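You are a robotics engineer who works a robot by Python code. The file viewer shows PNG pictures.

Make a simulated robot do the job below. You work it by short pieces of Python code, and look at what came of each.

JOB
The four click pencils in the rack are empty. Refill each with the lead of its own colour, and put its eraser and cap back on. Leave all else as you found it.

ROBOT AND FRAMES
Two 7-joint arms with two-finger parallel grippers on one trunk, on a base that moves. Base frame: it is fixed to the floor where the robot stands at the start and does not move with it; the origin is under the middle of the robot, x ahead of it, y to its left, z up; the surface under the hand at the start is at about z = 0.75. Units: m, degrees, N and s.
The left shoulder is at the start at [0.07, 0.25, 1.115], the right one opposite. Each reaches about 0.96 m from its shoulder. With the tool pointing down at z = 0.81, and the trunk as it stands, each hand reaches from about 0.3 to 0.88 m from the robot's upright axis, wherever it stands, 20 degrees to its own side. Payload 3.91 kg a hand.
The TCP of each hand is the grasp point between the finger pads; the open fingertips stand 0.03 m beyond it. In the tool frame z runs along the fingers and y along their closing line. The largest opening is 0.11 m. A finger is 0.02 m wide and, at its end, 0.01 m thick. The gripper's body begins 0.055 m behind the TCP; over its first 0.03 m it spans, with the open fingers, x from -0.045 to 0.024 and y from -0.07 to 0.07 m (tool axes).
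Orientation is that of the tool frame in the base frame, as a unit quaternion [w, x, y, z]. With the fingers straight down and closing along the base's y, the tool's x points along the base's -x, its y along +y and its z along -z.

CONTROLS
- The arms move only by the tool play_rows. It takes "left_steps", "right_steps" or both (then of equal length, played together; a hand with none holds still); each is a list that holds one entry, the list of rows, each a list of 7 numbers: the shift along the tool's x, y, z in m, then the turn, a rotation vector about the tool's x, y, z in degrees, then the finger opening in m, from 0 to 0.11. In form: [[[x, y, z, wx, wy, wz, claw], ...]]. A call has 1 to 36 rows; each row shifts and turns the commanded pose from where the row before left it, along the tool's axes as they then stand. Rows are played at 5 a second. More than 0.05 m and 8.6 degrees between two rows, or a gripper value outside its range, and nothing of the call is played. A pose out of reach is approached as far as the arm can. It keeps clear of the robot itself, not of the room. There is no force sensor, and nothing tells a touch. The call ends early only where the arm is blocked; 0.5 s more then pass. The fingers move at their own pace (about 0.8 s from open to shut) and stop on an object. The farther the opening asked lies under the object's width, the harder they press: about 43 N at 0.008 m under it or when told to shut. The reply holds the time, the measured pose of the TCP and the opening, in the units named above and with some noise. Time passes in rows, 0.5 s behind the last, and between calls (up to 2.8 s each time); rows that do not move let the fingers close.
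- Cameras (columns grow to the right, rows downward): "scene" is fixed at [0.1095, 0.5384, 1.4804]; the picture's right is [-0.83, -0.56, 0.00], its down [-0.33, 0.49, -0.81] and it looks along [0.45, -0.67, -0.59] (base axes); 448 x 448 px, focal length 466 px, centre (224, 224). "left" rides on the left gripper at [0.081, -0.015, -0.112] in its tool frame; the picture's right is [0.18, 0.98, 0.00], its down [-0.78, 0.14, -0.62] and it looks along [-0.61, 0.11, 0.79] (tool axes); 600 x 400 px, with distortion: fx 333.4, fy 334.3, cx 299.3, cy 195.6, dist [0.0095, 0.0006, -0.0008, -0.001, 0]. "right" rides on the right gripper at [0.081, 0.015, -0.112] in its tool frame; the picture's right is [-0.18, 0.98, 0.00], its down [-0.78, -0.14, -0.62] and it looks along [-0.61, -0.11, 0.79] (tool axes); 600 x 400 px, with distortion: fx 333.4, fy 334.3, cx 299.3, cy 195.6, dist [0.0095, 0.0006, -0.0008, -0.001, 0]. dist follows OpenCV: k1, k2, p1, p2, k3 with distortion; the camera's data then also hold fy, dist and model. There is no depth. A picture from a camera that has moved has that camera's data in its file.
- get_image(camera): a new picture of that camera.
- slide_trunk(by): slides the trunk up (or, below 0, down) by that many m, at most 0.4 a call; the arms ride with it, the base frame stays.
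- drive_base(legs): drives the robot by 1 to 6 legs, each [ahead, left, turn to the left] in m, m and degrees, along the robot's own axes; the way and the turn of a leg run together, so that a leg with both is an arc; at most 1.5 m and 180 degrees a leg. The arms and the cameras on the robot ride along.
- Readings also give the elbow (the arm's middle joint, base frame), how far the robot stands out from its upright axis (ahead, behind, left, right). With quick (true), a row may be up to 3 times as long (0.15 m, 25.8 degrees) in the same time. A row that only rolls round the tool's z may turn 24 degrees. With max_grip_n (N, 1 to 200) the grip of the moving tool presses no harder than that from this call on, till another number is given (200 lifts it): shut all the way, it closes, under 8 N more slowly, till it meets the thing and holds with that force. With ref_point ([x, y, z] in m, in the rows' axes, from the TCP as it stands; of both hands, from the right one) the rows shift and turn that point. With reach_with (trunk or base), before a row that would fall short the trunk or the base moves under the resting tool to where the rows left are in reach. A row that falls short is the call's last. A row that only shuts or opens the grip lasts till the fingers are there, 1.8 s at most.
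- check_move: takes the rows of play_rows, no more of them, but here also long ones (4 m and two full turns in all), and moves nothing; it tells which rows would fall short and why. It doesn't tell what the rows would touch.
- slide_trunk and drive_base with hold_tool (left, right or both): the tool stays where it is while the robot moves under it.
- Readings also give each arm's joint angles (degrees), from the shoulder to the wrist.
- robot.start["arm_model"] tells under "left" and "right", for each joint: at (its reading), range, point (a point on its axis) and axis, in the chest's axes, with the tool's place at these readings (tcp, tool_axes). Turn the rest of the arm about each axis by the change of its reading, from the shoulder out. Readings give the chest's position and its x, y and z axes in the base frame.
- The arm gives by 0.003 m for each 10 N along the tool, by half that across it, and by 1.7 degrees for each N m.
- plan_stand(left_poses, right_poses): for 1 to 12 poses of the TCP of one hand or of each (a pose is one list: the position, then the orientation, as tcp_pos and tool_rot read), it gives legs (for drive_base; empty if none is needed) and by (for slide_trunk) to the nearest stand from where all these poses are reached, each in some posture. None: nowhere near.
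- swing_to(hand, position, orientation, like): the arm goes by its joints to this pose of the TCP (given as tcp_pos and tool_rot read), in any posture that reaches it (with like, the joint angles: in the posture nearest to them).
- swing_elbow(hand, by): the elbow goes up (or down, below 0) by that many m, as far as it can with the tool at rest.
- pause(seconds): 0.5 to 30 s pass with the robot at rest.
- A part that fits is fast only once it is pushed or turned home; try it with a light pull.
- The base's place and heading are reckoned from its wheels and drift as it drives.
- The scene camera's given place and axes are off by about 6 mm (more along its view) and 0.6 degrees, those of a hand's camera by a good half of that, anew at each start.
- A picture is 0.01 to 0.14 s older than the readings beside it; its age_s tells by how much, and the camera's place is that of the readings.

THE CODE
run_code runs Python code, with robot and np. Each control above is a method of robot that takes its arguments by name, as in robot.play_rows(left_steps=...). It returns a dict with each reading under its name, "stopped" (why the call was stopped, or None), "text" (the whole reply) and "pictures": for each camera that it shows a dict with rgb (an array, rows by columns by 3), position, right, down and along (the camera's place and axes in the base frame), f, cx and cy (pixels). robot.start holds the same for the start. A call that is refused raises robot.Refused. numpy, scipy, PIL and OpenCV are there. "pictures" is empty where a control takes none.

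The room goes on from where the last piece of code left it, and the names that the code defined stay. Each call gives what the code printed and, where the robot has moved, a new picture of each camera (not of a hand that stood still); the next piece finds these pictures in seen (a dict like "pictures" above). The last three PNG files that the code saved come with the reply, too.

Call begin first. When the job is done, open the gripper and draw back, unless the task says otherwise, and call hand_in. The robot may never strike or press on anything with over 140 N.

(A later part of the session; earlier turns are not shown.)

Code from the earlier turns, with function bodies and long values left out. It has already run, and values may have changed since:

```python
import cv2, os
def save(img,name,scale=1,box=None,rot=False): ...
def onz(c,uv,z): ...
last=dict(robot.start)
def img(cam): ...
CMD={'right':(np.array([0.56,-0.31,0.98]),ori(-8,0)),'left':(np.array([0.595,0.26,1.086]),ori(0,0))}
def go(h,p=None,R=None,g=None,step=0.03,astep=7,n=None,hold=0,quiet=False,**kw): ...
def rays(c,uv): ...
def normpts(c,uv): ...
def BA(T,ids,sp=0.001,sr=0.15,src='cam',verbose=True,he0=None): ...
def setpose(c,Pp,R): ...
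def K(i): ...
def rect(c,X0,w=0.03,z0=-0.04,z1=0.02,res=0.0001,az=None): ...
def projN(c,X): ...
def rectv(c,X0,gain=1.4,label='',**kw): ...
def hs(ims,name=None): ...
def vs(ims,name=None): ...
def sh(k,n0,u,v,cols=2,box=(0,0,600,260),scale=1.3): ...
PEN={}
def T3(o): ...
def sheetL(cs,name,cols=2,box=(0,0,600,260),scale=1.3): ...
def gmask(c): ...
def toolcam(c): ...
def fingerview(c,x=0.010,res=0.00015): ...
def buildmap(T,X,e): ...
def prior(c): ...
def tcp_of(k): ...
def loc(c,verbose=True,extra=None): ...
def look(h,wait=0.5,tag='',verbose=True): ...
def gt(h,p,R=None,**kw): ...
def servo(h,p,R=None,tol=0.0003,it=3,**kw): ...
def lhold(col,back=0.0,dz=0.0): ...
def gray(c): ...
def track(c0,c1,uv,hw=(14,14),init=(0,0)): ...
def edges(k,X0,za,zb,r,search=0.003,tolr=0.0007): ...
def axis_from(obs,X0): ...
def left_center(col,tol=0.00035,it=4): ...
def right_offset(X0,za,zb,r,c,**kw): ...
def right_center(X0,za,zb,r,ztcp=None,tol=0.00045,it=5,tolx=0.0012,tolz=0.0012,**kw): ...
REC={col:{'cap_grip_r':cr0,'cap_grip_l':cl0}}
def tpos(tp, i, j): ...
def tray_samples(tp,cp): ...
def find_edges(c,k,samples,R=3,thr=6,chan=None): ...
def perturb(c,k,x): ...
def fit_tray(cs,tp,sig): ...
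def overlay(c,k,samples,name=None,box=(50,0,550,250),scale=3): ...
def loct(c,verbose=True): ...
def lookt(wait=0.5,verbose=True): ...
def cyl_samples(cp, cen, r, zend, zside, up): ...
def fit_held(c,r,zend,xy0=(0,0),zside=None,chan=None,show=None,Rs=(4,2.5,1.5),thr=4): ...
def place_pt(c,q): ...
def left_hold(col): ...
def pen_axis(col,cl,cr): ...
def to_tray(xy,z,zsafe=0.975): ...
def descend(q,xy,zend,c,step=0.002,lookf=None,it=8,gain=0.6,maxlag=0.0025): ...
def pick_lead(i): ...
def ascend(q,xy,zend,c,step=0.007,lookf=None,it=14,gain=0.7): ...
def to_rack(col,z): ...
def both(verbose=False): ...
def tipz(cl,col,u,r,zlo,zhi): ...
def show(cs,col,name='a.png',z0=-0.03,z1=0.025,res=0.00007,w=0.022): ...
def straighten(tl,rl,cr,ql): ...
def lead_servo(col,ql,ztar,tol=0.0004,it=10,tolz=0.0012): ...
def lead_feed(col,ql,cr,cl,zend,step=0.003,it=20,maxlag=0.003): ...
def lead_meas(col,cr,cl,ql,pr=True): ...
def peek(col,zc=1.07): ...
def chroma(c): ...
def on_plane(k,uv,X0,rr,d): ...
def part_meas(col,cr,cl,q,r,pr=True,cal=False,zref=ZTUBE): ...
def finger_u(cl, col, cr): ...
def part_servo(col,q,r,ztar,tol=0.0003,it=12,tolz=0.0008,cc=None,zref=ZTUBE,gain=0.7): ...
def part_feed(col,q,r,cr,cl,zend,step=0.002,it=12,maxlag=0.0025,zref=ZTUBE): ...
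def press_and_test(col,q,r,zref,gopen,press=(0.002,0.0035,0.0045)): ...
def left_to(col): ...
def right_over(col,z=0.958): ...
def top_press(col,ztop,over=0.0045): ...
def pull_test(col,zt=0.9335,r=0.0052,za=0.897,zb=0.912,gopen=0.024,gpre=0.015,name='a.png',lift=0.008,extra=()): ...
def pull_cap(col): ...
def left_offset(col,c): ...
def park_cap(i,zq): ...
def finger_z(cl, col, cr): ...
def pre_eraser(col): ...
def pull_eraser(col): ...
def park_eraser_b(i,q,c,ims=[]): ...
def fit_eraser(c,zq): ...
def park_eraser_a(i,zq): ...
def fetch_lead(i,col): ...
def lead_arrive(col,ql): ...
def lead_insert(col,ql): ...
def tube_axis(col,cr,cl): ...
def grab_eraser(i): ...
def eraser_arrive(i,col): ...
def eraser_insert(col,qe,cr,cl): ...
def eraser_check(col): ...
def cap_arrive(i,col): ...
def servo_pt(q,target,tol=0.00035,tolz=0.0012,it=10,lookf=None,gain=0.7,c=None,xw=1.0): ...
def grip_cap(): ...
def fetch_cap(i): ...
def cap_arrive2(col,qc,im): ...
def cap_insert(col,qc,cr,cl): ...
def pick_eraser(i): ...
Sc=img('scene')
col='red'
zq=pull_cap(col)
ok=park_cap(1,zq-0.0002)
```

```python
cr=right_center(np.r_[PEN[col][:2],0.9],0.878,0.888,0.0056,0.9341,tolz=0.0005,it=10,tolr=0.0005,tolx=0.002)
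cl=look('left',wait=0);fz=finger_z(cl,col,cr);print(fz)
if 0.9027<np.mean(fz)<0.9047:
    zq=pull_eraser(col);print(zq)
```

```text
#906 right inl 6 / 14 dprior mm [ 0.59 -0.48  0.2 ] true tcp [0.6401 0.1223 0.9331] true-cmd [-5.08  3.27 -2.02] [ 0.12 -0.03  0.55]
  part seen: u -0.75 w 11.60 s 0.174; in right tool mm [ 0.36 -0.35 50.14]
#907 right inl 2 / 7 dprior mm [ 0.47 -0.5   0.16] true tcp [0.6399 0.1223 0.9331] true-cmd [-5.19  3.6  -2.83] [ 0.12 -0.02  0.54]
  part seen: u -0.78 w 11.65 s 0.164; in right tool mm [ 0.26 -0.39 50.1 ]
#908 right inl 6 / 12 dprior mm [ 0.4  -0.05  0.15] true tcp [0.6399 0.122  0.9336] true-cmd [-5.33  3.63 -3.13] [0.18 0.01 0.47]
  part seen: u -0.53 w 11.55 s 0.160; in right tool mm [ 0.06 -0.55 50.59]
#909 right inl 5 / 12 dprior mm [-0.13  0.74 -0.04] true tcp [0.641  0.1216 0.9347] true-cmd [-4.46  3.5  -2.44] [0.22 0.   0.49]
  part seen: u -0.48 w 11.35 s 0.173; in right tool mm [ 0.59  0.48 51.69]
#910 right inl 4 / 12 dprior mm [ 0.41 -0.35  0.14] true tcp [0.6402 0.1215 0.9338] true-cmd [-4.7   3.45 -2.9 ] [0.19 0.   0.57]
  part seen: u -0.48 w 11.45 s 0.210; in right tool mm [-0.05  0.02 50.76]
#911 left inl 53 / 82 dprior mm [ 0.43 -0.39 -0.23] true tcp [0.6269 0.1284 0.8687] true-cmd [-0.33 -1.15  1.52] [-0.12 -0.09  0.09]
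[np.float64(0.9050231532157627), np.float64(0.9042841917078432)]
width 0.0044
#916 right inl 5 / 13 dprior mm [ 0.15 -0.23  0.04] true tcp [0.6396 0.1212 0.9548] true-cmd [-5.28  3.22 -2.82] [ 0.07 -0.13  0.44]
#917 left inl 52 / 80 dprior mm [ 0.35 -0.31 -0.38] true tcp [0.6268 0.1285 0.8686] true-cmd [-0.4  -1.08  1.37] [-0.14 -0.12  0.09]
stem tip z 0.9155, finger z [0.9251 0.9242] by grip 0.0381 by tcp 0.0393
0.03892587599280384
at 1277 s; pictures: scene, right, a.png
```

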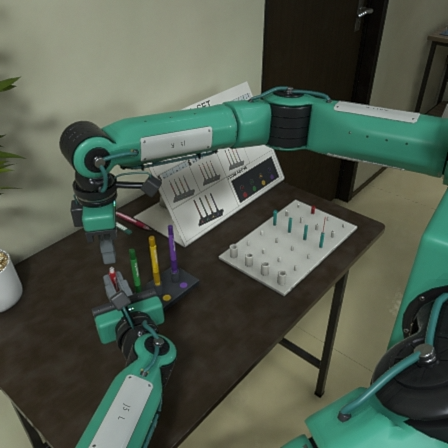

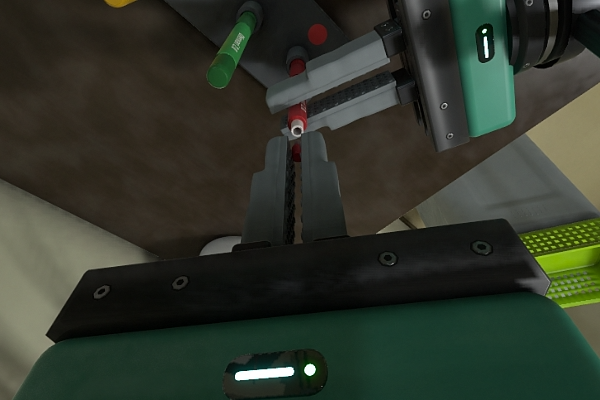

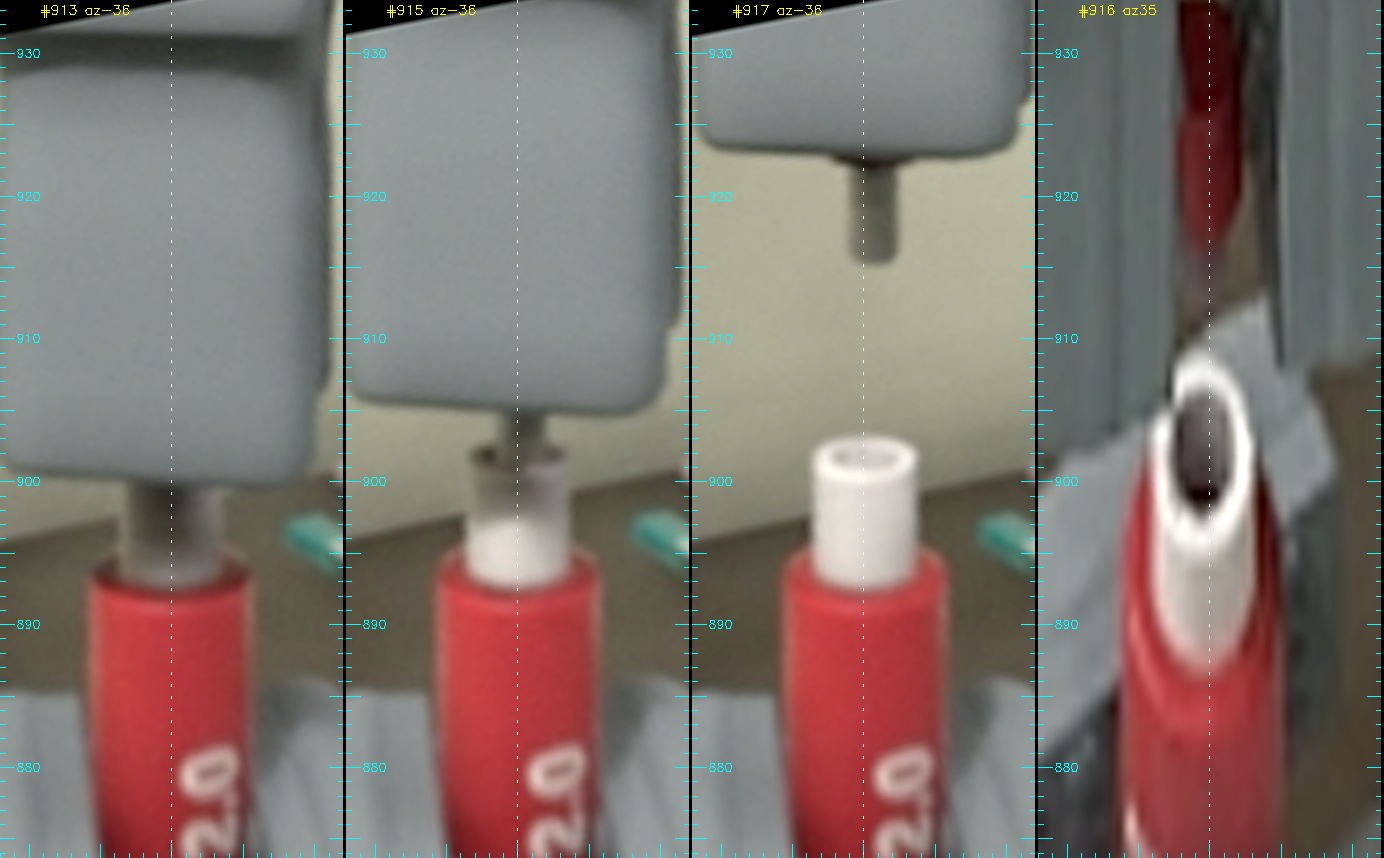

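```python
cr,q,ok=park_eraser_a(1,0.0387);print(q,ok)
```

```text
#918 tray n 123 med 0.18 dprior [ 0.32 -0.68  0.16] true tcp [ 0.4915 -0.3873  0.8448] true-cmd [ 2.04 -1.83 -1.4 ] [0.04 0.06 0.83]
  held at tool mm [-0.18  0.35] n 9 med 0.19
  held at tool mm [-0.46  0.06] n 13 med 0.11
   #918 err mm [ 0.85 -2.33 26.1 ] off [ 2.  -1.8 -1.4]
   #919 err mm [-0.41  0.25  1.09] off [ 1.4 -0.9 -2.9]
   #919 err mm [-0.41  0.25  5.59] off [ 1.4 -0.9 -2.9]
   #920 err mm [-0.37  0.93  0.32] off [ 1.1 -0.  -3.2]
   #921 err mm [-0.83 -0.16  0.19] off [ 0.4 -0.4 -3.3]
   #922 err mm [-0.   -0.58  0.22] off [ 0.7 -1.  -3.3]
   #923 err mm [-0.01 -0.6   0.19] off [ 0.6 -1.4 -3.3]
   #924 err mm [ 0.3  -0.19  1.13] off [ 0.9 -1.4 -2.3]
   #925 err mm [0.57 0.26 0.08] off [ 1.4 -1.1 -2.6]
   #926 err mm [ 0.21  0.44 -0.02] off [ 1.5 -0.7 -2.7]
   #927 err mm [0.23 0.61 0.13] off [ 1.6 -0.3 -2.6]
   #928 err mm [-0.68  0.41  0.4 ] off [ 0.9 -0.  -2.3]
   #929 err mm [ 0.19 -0.02  1.36] off [ 1.3 -0.2 -1.3]
   #930 err mm [-0.14  0.03 -0.11] off [ 1.1 -0.1 -1.8]
   #931 xy err [-0.21  0.3 ] z 0.7733 off [ 0.9  0.1 -2. ]
   #932 xy err [0.21 0.24] z 0.7710 off [ 1.2  0.3 -2.2]
   #933 xy err [ 0.55 -0.12] z 0.7689 off [ 1.7  0.  -2.3]
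   #934 xy err [-0.11 -0.32] z 0.7680 off [ 1.4 -0.2 -2.5]
  held at tool mm [-0.22  0.15] n 9 med 0.07
#935 tray n 110 med 0.18 dprior [ 0.09 -0.75  0.33] true tcp [ 0.4904 -0.3855  0.8265] true-cmd [ 1.17 -0.37 -2.7 ] [0.02 0.09 0.8 ]
[-0.0003  0.0002  0.0387] True
at 1306 s; pictures: scene, right, left, a.png
```

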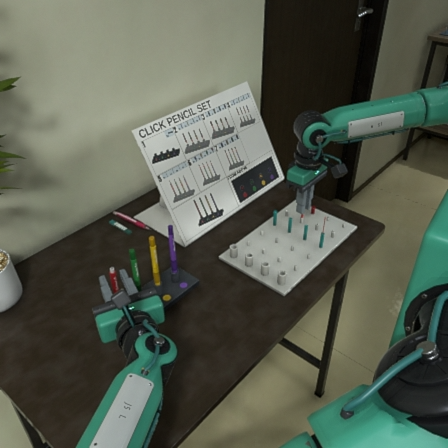

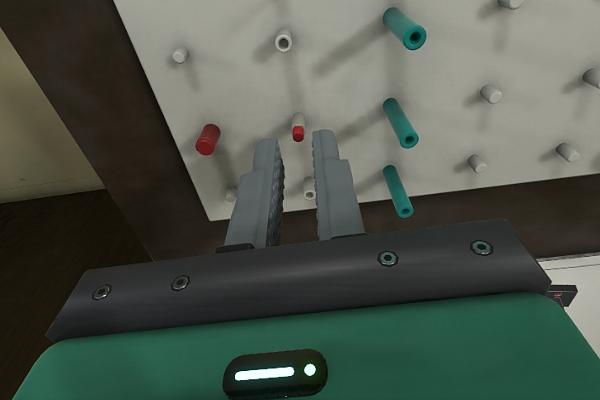

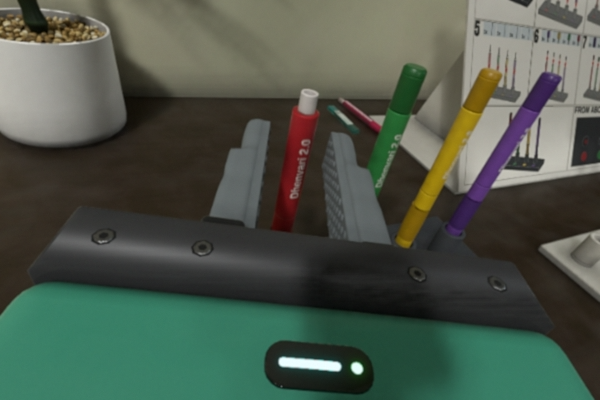

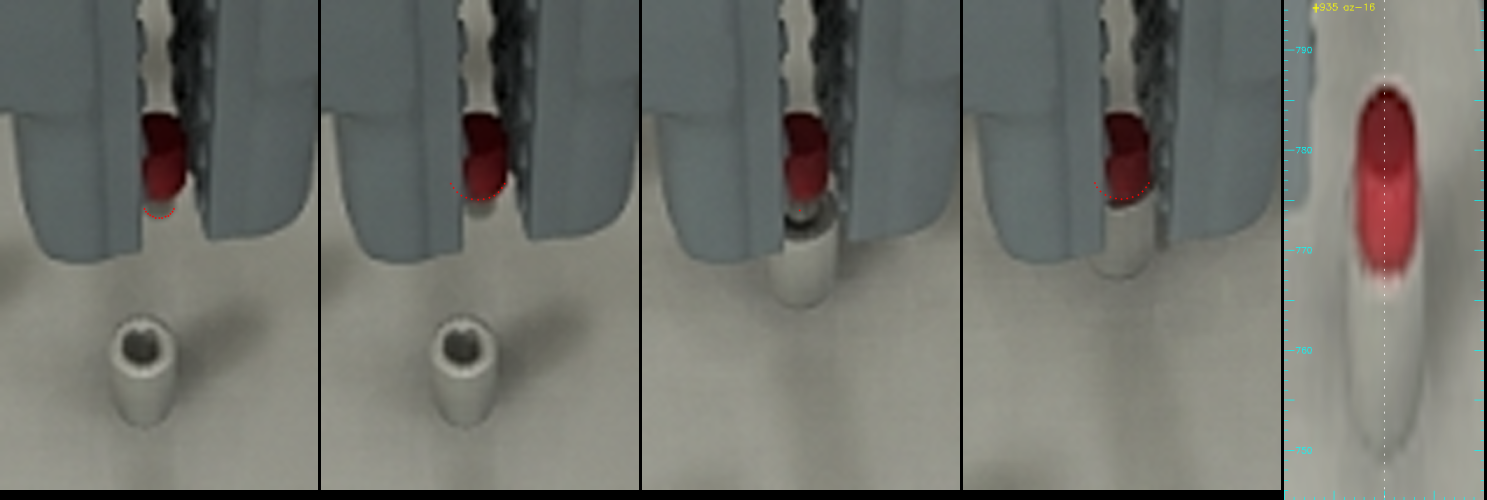

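```python
ql=fetch_lead(3,col);print(ql)
if ql is not None: cr,cl,tl,rl=lead_arrive(col,ql)
```

```text
#936 err mm [ 1.51 -2.33 15.32] off [ 2.7 -2.8 -1.9]
   #937 err mm [-1.93 -0.7   1.95] off [ 0.3 -2.8 -1.5]
   #938 err mm [-0.75  0.4   0.03] off [ 0.1 -2.1 -2. ]
   #939 err mm [-0.72  0.57  2.05] off [ 0.2 -2.  -2. ]
   #940 err mm [0.15 0.09 1.08] off [ 0.5 -2.1 -1.5]
#941 tray n 58 med 0.27 dprior [ 0.06 -1.41 -0.25] true tcp [ 0.4069 -0.3203  0.8486] true-cmd [ 0.85 -2.24 -1.54] [-0.21 -0.07  0.72]
width 0.0012
   #942 xy err [-0.45  0.53] z 0.7641 off [ 0.2 -1.7 -2.5]
   #943 xy err [-0.86 -0.02] z 0.7709 off [-0.5 -1.9 -2.6]
   #944 xy err [-0.1  -0.29] z 0.7775 off [-0.  -2.3 -3. ]
   #945 xy err [-0.27 -0.13] z 0.7841 off [-0.5 -2.2 -3.5]
   #946 xy err [0.94 0.39] z 0.7905 off [ 0.8 -1.8 -4.1]
   #947 xy err [0.35 1.13] z 0.7978 off [ 0.6 -0.6 -3.8]
   #948 xy err [-0.33 -0.18] z 0.8052 off [ 0.3 -1.2 -3.3]
#949 tray n 121 med 0.13 dprior [ 0.19 -1.94  0.71] true tcp [ 0.4076 -0.3212  0.9496] true-cmd [ 1.27 -2.08 -4.51] [-0.26 -0.02  0.89]
[0.     0.     0.0906]
#950 left inl 61 / 80 dprior mm [ 0.   -0.31 -0.07] true tcp [0.6268 0.1284 0.8691] true-cmd [-0.4  -1.16  1.91] [-0.2  -0.04  0.11]
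  barrel seen: u 0.77 w 11.55; in left tool mm [18.86  0.14 15.38]
  left width 0.0098
#951 right inl 5 / 17 dprior mm [ 0.5  -0.07  0.15] true tcp [0.6394 0.1203 1.0079] true-cmd [-5.62  1.52 -2.93] [-0.19 -0.41  0.58]
#952 left inl 53 / 83 dprior mm [ 0.19 -0.53 -0.36] true tcp [0.627  0.1288 0.8686] true-cmd [-0.18 -0.75  1.41] [-0.28 -0.09  0.03]
   #951 L: tube -0.33 lead 1.65 (w 1.7) tilt -0.5 | R: tube 0.42 lead 0.50 (w 2.2) | dxy [-1.65 -1.24] ztip 0.9174 left 0.9179 off [-5.6  1.5 -2.9]
   #953 L: tube -0.53 lead -0.10 (w 1.7) tilt -0.2 | R: tube -0.63 lead 1.10 (w 1.6) | dxy [ 1.11 -1.34] ztip 0.9099 left 0.9100 off [-4.6  1.6 -1.8]
at 1343 s; pictures: scene, right, left, b.png, a.png
```

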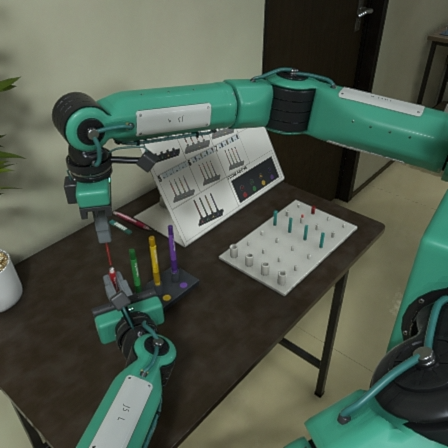

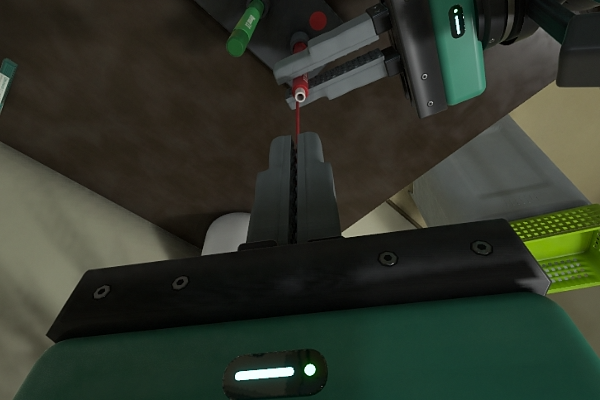

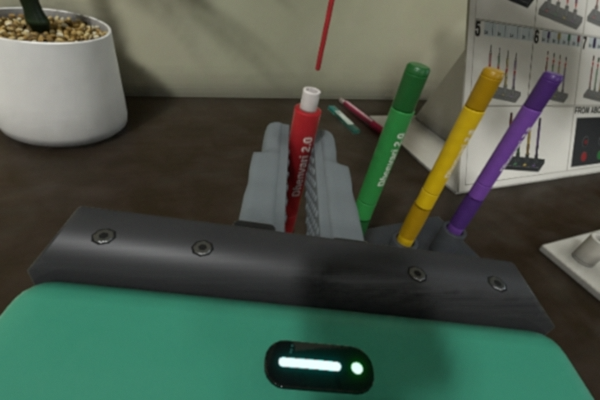

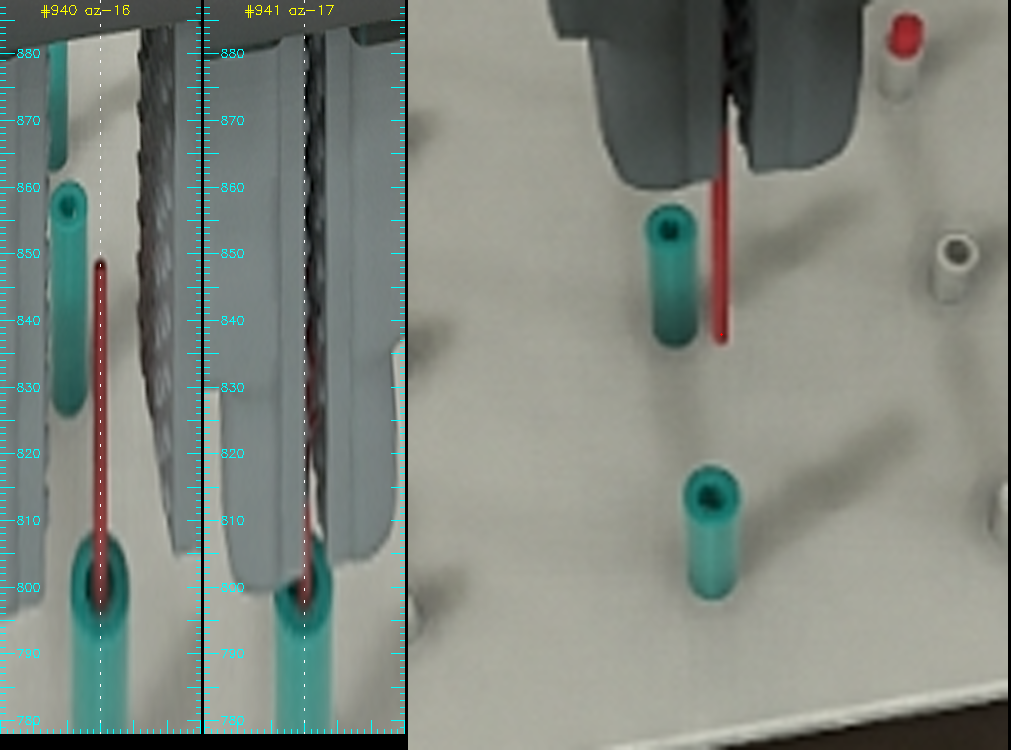

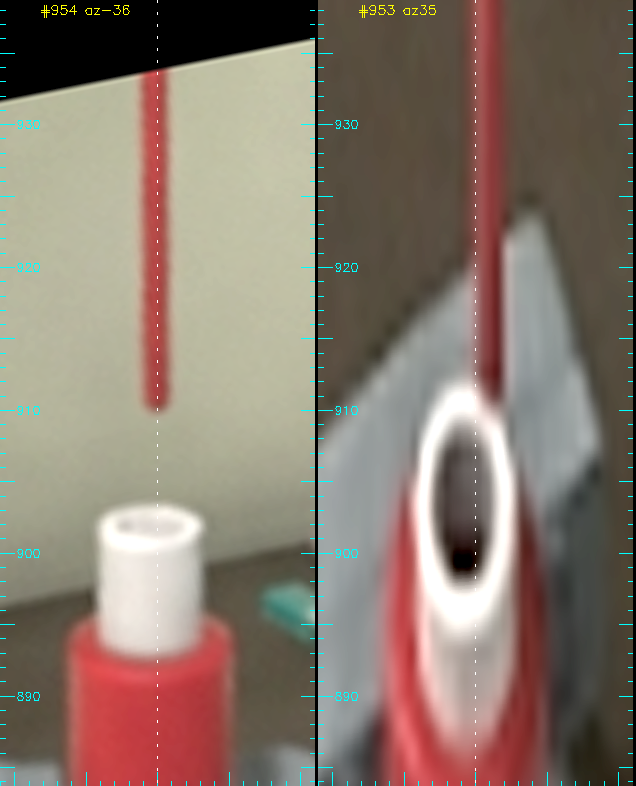

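```python
print(lead_insert(col,ql))
```

```text
#955 L: tube -0.33 lead 0.10 (w 1.7) tilt -0.2 | R: tube -0.73 lead 1.02 (w 1.6) | dxy [ 1.13 -1.35] ztip 0.9099 left 0.9101 off [-4.7  1.6 -1.8]
   #957 L: tube -0.73 lead -0.95 (w 1.7) tilt -0.3 | R: tube -0.88 lead -0.55 (w 1.8) | dxy [ 0.48 -0.07] ztip 0.9048 left nan off [-4.5  2.  -2.4]
   #959 L: tube -0.38 lead -1.15 (w 1.7) tilt -0.3 | R: tube -0.60 lead -0.60 (w 1.8) | dxy [0.67 0.47] ztip 0.9046 left nan off [-3.7  2.4 -2.2]
   #961 L: tube -0.43 lead -0.80 (w 1.7) tilt -0.4 | R: tube -0.73 lead -0.93 (w 1.9) | dxy [0.15 0.35] ztip 0.9048 left nan off [-4.   2.4 -1.9]
   #963 L: tube -0.48 lead -0.73 (w 1.8) tilt -0.4 | R: tube -0.53 lead -1.05 (w 1.9) | dxy [-0.24  0.48] ztip 0.9028 left nan off [-3.9  2.9 -2. ]
   #965 L: tube -0.45 lead 0.15 (w 1.7) tilt -0.3 | R: tube -0.58 lead 0.22 (w 1.9) | dxy [ 0.16 -0.86] ztip 0.9002 left nan off [-3.9  1.7 -2.6]
   #967 L: tube -0.53 lead -0.48 (w 1.8) tilt -0.3 | R: tube -0.48 lead -1.33 (w 2.1) | dxy [-0.77  0.5 ] ztip 0.8986 left nan off [-4.5  2.4 -2.2]
   #969 L: tube -0.30 lead -0.30 (w 1.7) tilt -0.4 | R: tube -0.55 lead -0.12 (w 2.0) | dxy [ 0.37 -0.27] ztip 0.8937 left nan off [-3.9  2.  -3.1]
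   #971 L: tube -0.78 lead -0.65 (w 1.7) tilt -0.4 | R: tube -0.68 lead -1.00 (w 2.0) | dxy [-0.39  0.13] ztip 0.8910 left nan off [-4.4  2.5 -1.8]
   #973 L: tube -0.25 lead 0.55 (w 1.7) tilt -0.2 | R: tube -0.48 lead -0.38 (w 2.0) | dxy [-0.61 -0.54] ztip 0.8855 left nan off [-5.3  1.3 -3.3]
   #975 L: tube -0.68 lead -1.20 (w 1.7) tilt -0.4 | R: tube -0.78 lead -0.15 (w 2.0) | dxy [ 0.99 -0.07] ztip 0.8825 left nan off [-4.2  1.5 -2.3]
   #977 L: tube -0.43 lead 0.22 (w 1.8) tilt -0.2 | R: tube -0.33 lead 0.50 (w 2.0) | dxy [ 0.15 -0.91] ztip 0.8768 left nan off [-3.5  1.  -3.9]
   #979 L: tube -0.43 lead -1.20 (w 1.7) tilt -0.3 | R: tube -1.70 lead -2.38 (w 2.0) | dxy [0.08 0.88] ztip 0.8740 left nan off [-5.5  2.5 -2.7]
   #981 L: tube -0.38 lead -0.63 (w 1.8) tilt -0.4 | R: tube -0.83 lead -1.17 (w 2.0) | dxy [-0.08  0.37] ztip 0.8711 left nan off [-4.6  2.1 -1.7]
   #983 L: tube -0.40 lead -0.73 (w 1.8) tilt -0.5 | R: tube -0.85 lead -0.61 (w 2.0) | dxy [0.49 0.05] ztip 0.8671 left nan off [-3.8  2.3 -1.6]
True
at 1364 s; pictures: scene, right, left, a.png
```

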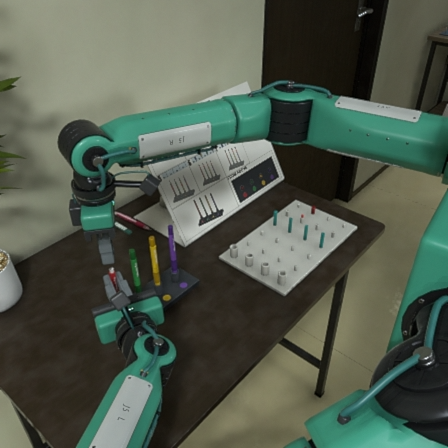

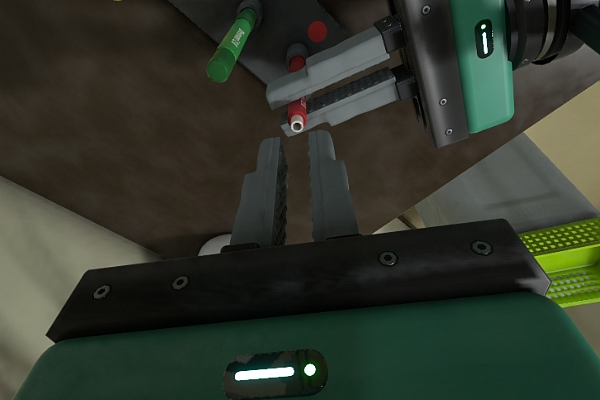

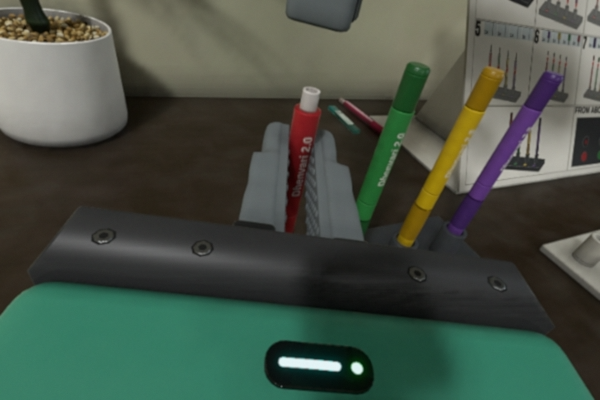

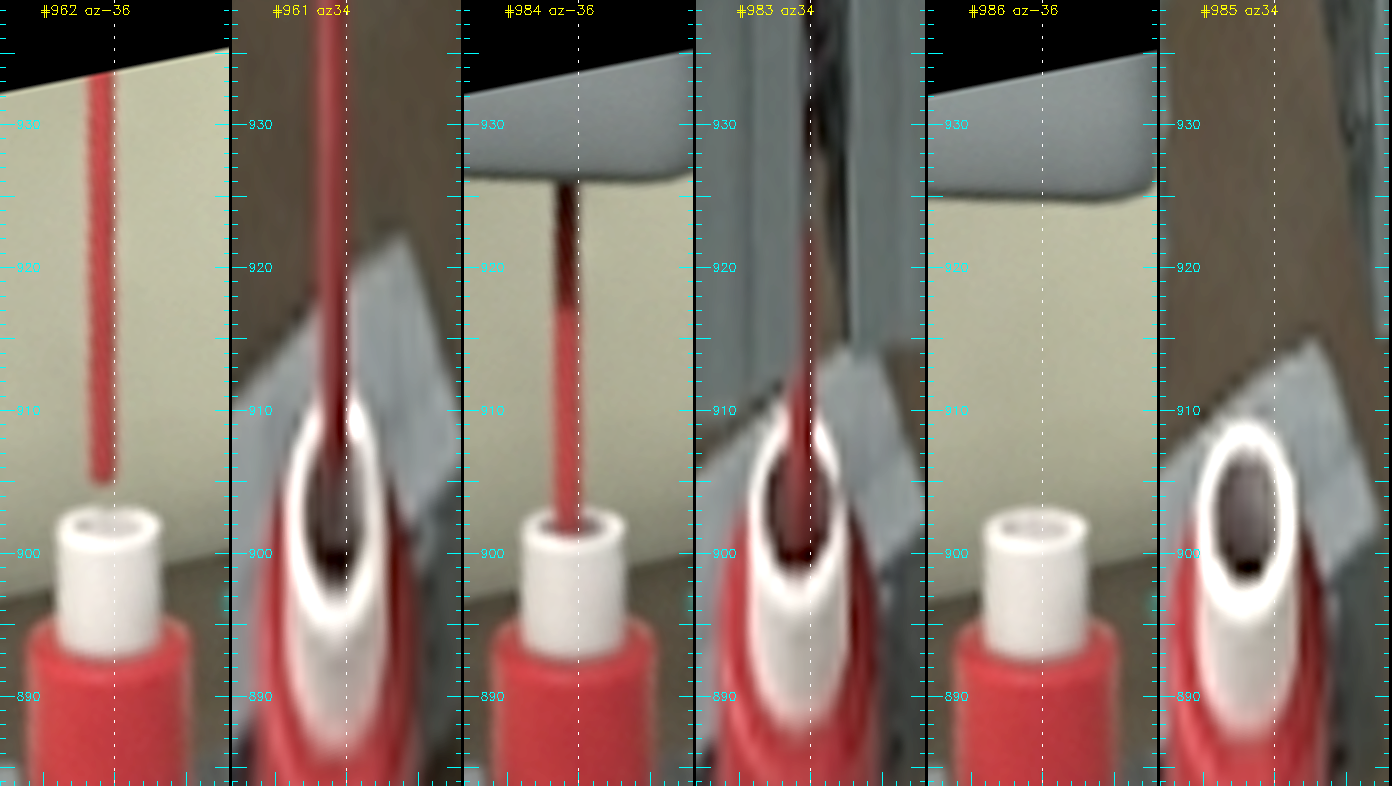

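```python
o=eraser_arrive(1,col)
if o: qe,cr,cl=o;print(qe,finger_z(cl,col,cr))
```

```text
#987 err mm [-1.43 -2.26 11.04] off [-0.  -1.5 -2.5]
   #988 err mm [0.96 0.19 1.24] off [ 1.4 -0.6 -2.3]
   #988 err mm [ 0.96  0.19 11.54] off [ 1.4 -0.6 -2.3]
   #989 err mm [ 0.69 -0.56  0.91] off [ 1.8 -1.2 -2.6]
   #990 err mm [ 0.97 -0.19 -0.09] off [ 2.5 -1.2 -2.9]
   #991 err mm [ 1.   -0.18 -0.09] off [ 3.2 -1.3 -2.9]
   #992 err mm [-0.15  0.46  0.96] off [ 2.8 -0.8 -1.9]
   #993 err mm [-0.37  0.79 -0.19] off [ 2.5 -0.2 -2.4]
   #994 err mm [-0.91 -0.3  -0.36] off [ 1.7 -0.7 -2.5]
   #995 err mm [-0.65  0.11  0.72] off [ 1.3 -0.5 -1.7]
   #996 err mm [ 0.23 -0.24 -0.43] off [ 1.7 -0.8 -2.4]
#997 tray n 110 med 0.19 dprior [ 0.75 -1.49 -0.2 ] true tcp [ 0.4907 -0.3846  0.8048] true-cmd [ 1.31 -0.41 -2.37] [-0.07  0.19  1.03]
width 0.005
   #998 xy err [ 0.51 -0.17] z 0.7722 off [ 1.8 -0.6 -1.5]
   #999 xy err [-0.07  0.17] z 0.7756 off [ 1.5 -0.4 -2. ]
   #1000 xy err [ 1.05 -0.75] z 0.7776 off [ 2.6 -1.1 -2.4]
#1001 tray n 119 med 0.14 dprior [ 0.44 -1.79  0.54] true tcp [ 0.4921 -0.3847  0.8359] true-cmd [ 3.02 -0.57 -3.58] [-0.08  0.11  1.08]
  held at tool mm [-1.26  0.18] n 10 med 0.20
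  held at tool mm [-1.35  0.06] n 12 med 0.12
True
#1002 left inl 57 / 88 dprior mm [ 0.25 -0.16 -0.05] true tcp [0.6268 0.1285 0.8686] true-cmd [-0.4  -1.05  1.37] [-0.16  0.1   0.05]
  barrel seen: u 0.22 w 11.55; in left tool mm [19.44 -0.31 15.44]
  left width 0.0101
#1003 right inl 6 / 14 dprior mm [ 0.35 -0.07  0.1 ] true tcp [0.6399 0.1205 0.9511] true-cmd [-5.1   1.75 -2.66] [ 0.1  -0.14  0.48]
#1004 left inl 51 / 78 dprior mm [-0.06  0.01  0.06] true tcp [0.6267 0.1286 0.8686] true-cmd [-0.52 -0.97  1.37] [-0.19 -0.12  0.03]
   cal dR -0.02 dL -0.02
   #1003 L: pen 0.15 part 0.45 (w 3.2) | R: pen -1.13 (w 11.6) part -0.08 | dxy [ 0.63 -0.83] ztip 0.9136 left 0.9139 fb 12.15 off [-5.1  1.8 -2.7]
   #1003 L: pen 0.15 part 0.45 (w 3.2) | R: pen -1.13 (w 11.6) part -0.08 | dxy [ 0.63 -0.83] ztip 0.9136 left 0.9139 fb 12.15 off [-5.1  1.8 -2.7]
   #1005 L: pen 0.12 part -1.10 (w 3.2) | R: pen -1.53 (w 11.7) part -0.82 | dxy [1.64 0.31] ztip 0.9100 left 0.9106 fb 12.25 off [-4.2  2.4 -1.9]
   #1007 L: pen 0.02 part 0.15 (w 3.2) | R: pen -0.93 (w 11.4) part 0.10 | dxy [ 0.76 -0.71] ztip 0.9080 left 0.9090 fb 12.15 off [-3.2  1.4 -2.2]
   #1009 L: pen -0.20 part 0.27 (w 3.3) | R: pen -1.03 (w 11.4) part 0.00 | dxy [ 0.47 -0.93] ztip 0.9081 left 0.9091 fb 12.12 off [-2.6  1.  -2.1]
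   #1011 L: pen -0.10 part -0.35 (w 3.3) | R: pen -1.28 (w 11.4) part -2.00 | dxy [-0.41  0.6 ] ztip 0.9077 left 0.9082 fb 12.35 off [-3.6  1.9 -2.6]
[-0.0013  0.0001  0.0375] [np.float64(0.9151522681923845), np.float64(0.915382391465333)]
at 1409 s; pictures: scene, right, left, a.png
```

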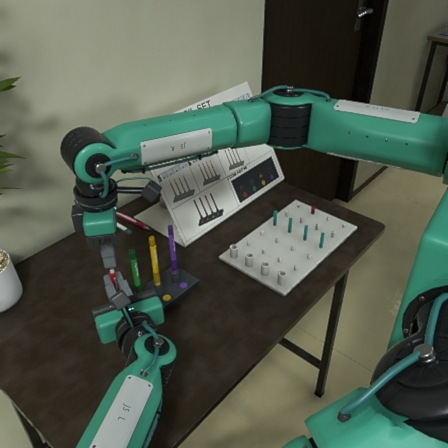

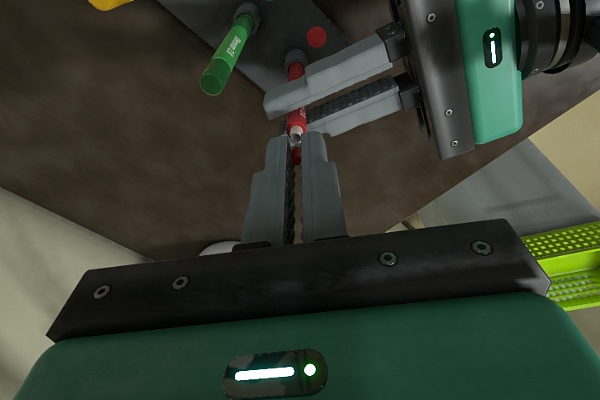

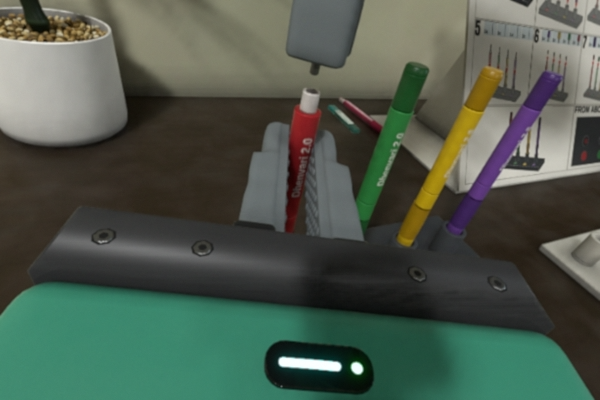

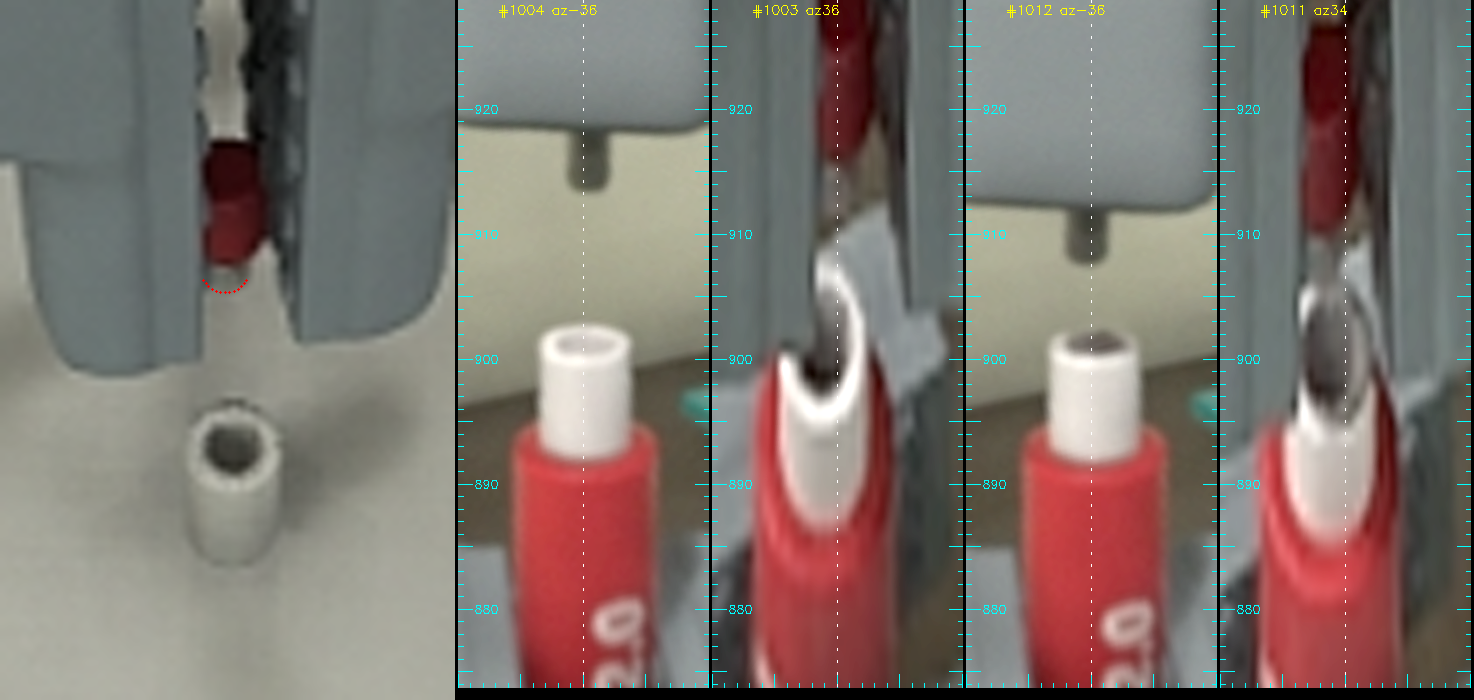

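```python
qe[2]=0.037
ok=eraser_insert(col,qe,cr,cl)
print(ok)
if ok:
    o=eraser_check(col)
```

```text
#1011 L: pen -0.10 part -0.33 (w 3.3) | R: pen -1.28 (w 11.4) part -2.00 | dxy [-0.43  0.58] ztip 0.9082 left 0.9081 fb 12.37 off [-3.6  1.9 -2.6]
   #1013 L: pen -0.05 part -0.05 (w 3.3) | R: pen -1.03 (w 11.3) part -1.13 | dxy [-0.09  0.06] ztip 0.9054 left nan fb 12.25 off [-3.2  1.7 -1.9]
   #1015 L: pen -0.13 part 0.07 (w 3.3) | R: pen -1.03 (w 11.4) part -0.56 | dxy [ 0.23 -0.41] ztip 0.9040 left nan fb 12.17 off [-3.3  1.1 -1.9]
   #1017 L: pen -0.13 part -0.45 (w 3.2) | R: pen -1.20 (w 11.6) part -0.97 | dxy [0.47 0.06] ztip 0.9035 left nan fb 12.30 off [-3.   1.4 -2.5]
   #1019 L: pen -0.25 part 0.50 (w 3.3) | R: pen -1.28 (w 11.7) part -2.35 | dxy [-1.54  0.21] ztip 0.9037 left nan fb 12.30 off [-4.5  1.8 -2.3]
   #1021 L: pen -0.15 part 0.22 (w 3.3) | R: pen -1.48 (w 11.6) part -1.37 | dxy [-0.23 -0.29] ztip 0.9041 left nan fb 12.17 off [-4.4  1.6 -1.9]
   #1023 L: pen -0.08 part -0.58 (w 0.0) | R: pen -1.20 (w 11.4) part -0.64 | dxy [ 0.9  -0.04] ztip 0.9025 left nan fb 12.17 off [-3.4  1.4 -1.4]
   #1025 L: pen -0.08 part -0.08 (w 0.0) | R: pen -1.38 (w 11.5) part -0.73 | dxy [ 0.55 -0.4 ] ztip 0.8996 left nan fb 12.17 off [-3.1  1.2 -2.3]
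   #1027 L: pen -0.40 part -0.83 (w 0.0) | R: pen -1.58 (w 11.4) part -1.48 | dxy [0.44 0.2 ] ztip 0.8984 left nan fb 12.17 off [-3.3  1.6 -1.5]
   #1029 L: pen -0.38 part -0.78 (w 0.0) | R: pen -0.95 (w 11.4) part -0.53 | dxy [ 0.7  -0.01] ztip 0.8950 left nan fb 12.17 off [-1.9  1.3 -2.9]
   #1031 L: pen -0.18 part 0.07 (w 0.0) | R: pen -1.38 (w 11.3) part -1.34 | dxy [-0.18 -0.17] ztip 0.8948 left nan fb 12.17 off [-3.5  1.2 -0.7]
True
   press: tip z 0.9101 lag 3.2 mm [-0.5 -1.4]
   press: tip z 0.9094 lag 4.3 mm [-0.5 -0.8]
axis [0.6392 0.1213]
#1043 right inl 4 / 15 dprior mm [0.4  0.11 0.14] true tcp [0.6406 0.1211 0.935 ] true-cmd [-1.83  1.42 -4.4 ] [-0.02  0.09  0.51]
  part seen: u 0.50 w 11.30 s 0.132; in right tool mm [ 0.82  0.68 51.97]
#1044 right inl 4 / 13 dprior mm [ 0.18 -0.34  0.08] true tcp [0.6394 0.1209 0.9348] true-cmd [-2.3   1.37 -3.76] [-0.05  0.01  0.57]
  part seen: u 0.10 w 11.10 s 0.121; in right tool mm [-0.15  0.36 51.84]
#1045 right inl 2 / 11 dprior mm [0.36 0.08 0.12] true tcp [0.6394 0.1223 0.9347] true-cmd [-2.2   2.51 -3.25] [-0.06  0.04  0.58]
  part seen: u 0.27 w 11.15 s 0.106; in right tool mm [ 0.86 -0.8  51.67]
#1046 right inl 4 / 11 dprior mm [ 0.15 -0.37  0.05] true tcp [0.6397 0.1216 0.9333] true-cmd [-1.94  2.6  -4.04] [-0.07  0.09  0.56]
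  part seen: u 0.15 w 11.10 s 0.131; in right tool mm [ 0.43 -0.02 50.35]
at 1454 s; pictures: scene, right, left, b.png, a.png
```

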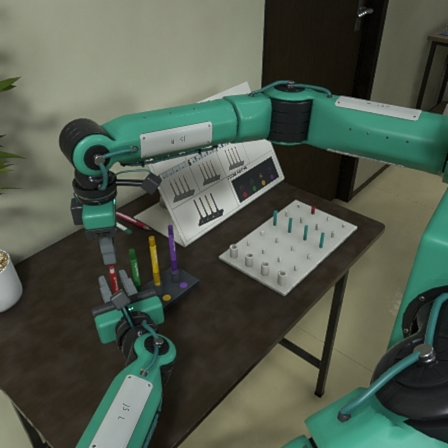

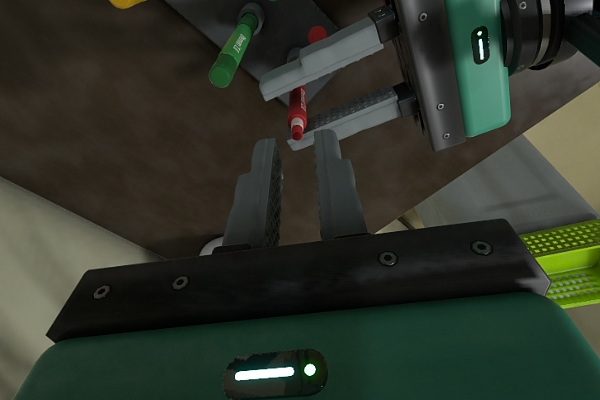

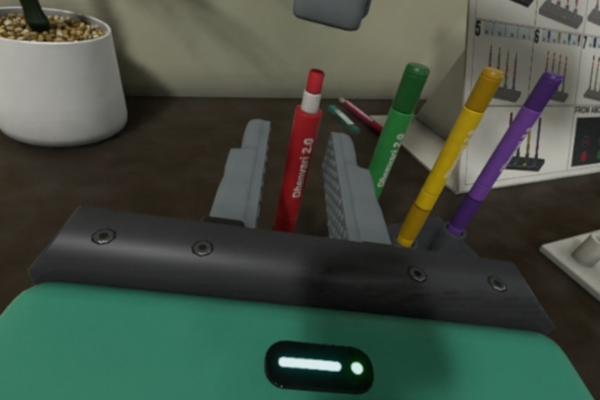

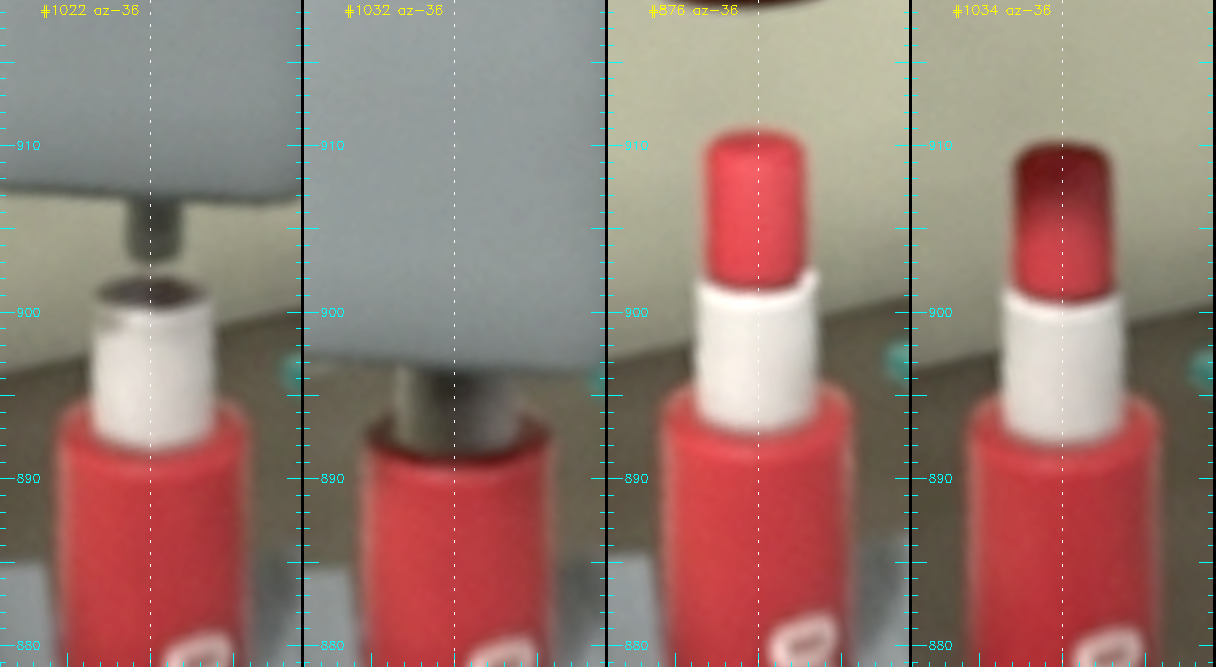

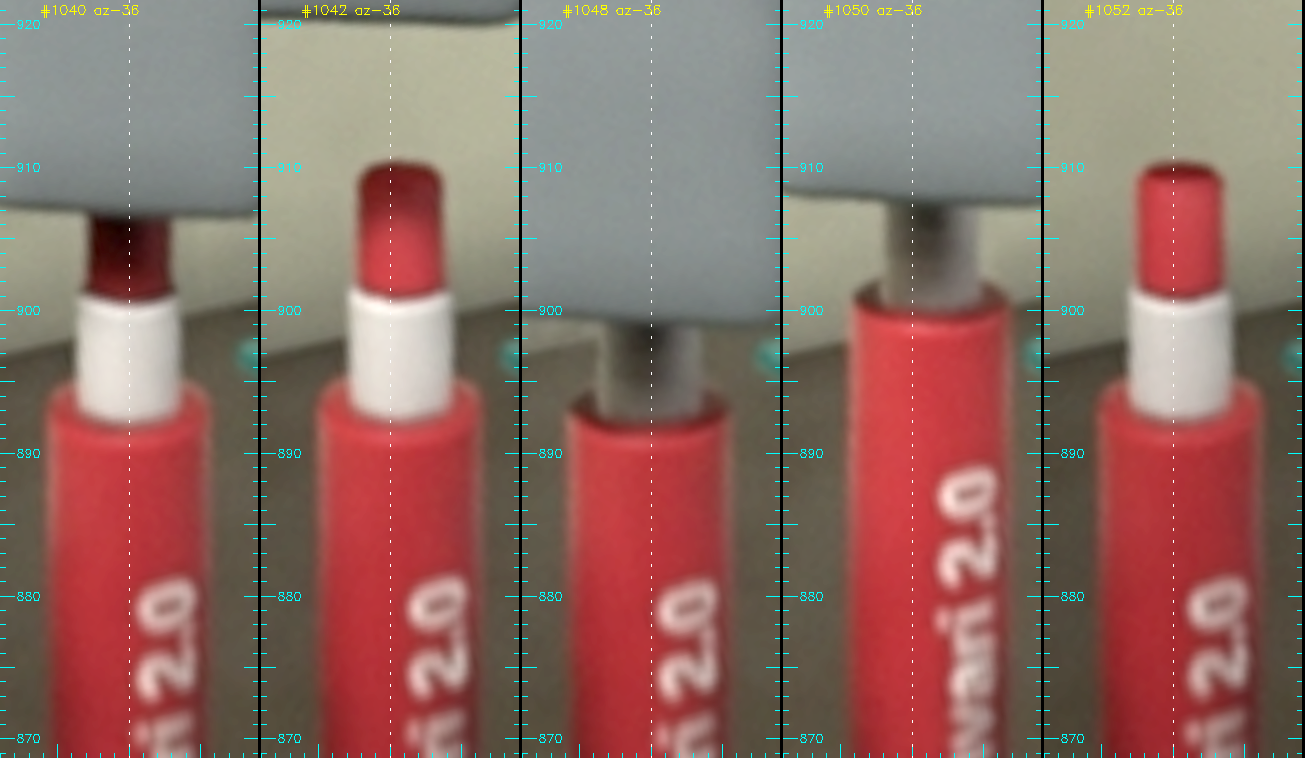

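```python
o=cap_arrive(1,col)
print(o is not None)
if o: qc,cr,cl=o; print(qc)
```

```text
#1053 err mm [-1.22 -3.65 10.76] off [ 0.3 -3.1 -2.7]
   #1054 err mm [1.32 0.65 1.7 ] off [ 2.  -2.  -2.1]
   #1054 err mm [ 1.32  0.65 16.9 ] off [ 2.  -2.  -2.1]
   #1055 err mm [1.9  1.68 1.98] off [ 3.5 -0.5 -1.8]
   #1056 err mm [-0.38  0.31 -0.12] off [ 2.5 -0.7 -2.5]
#1057 tray n 101 med 0.33 dprior [ 1.11 -2.22  0.16] true tcp [ 0.4842 -0.4381  0.7969] true-cmd [ 2.68 -0.66 -2.86] [0.04 0.01 0.96]
width 0.0099
   #1058 xy err [-0.81 -0.48] z 0.7626 off [ 1.8 -1.1 -2.3]
   #1059 xy err [0.13 0.41] z 0.7666 off [ 2.2 -0.6 -2.3]
   #1060 xy err [0.29 0.88] z 0.7695 off [ 2.5  0.2 -2.8]
#1061 tray n 123 med 0.20 dprior [ 1.2  -1.98  0.75] true tcp [ 0.485  -0.4369  0.8169] true-cmd [ 3.03  0.5  -4.21] [ 0.06 -0.05  1.05]
  held at tool mm [-0.33  0.13] n 13 med 0.08
#1062 left inl 50 / 78 dprior mm [ 0.52 -0.06  0.04] true tcp [0.6271 0.1286 0.8687] true-cmd [-0.08 -0.93  1.52] [-0.21  0.01  0.01]
  barrel seen: u 0.12 w 11.55; in left tool mm [19.26 -0.15 15.28]
  left width 0.0097
#1063 right inl 3 / 11 dprior mm [ 0.73 -0.35  0.21] true tcp [0.6412 0.1208 0.9581] true-cmd [-3.83  2.02 -1.99] [ 0.25 -0.08  0.31]
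#1064 left inl 52 / 71 dprior mm [ 0.67 -0.35  0.02] true tcp [0.6267 0.1289 0.8685] true-cmd [-0.53 -0.67  1.32] [-0.31  0.1  -0.01]
   cal dR -0.02 dL -0.05
   #1063 L: pen -0.20 part -0.45 (w 10.1) | R: pen -0.88 (w 11.7) part 0.49 | dxy [ 1.37 -0.69] ztip 0.9192 left 0.9196 fb 12.00 off [-3.8  2.  -2. ]
True
[-0.0003  0.0001  0.0389]
at 1488 s; pictures: scene, right, left, a.png
```

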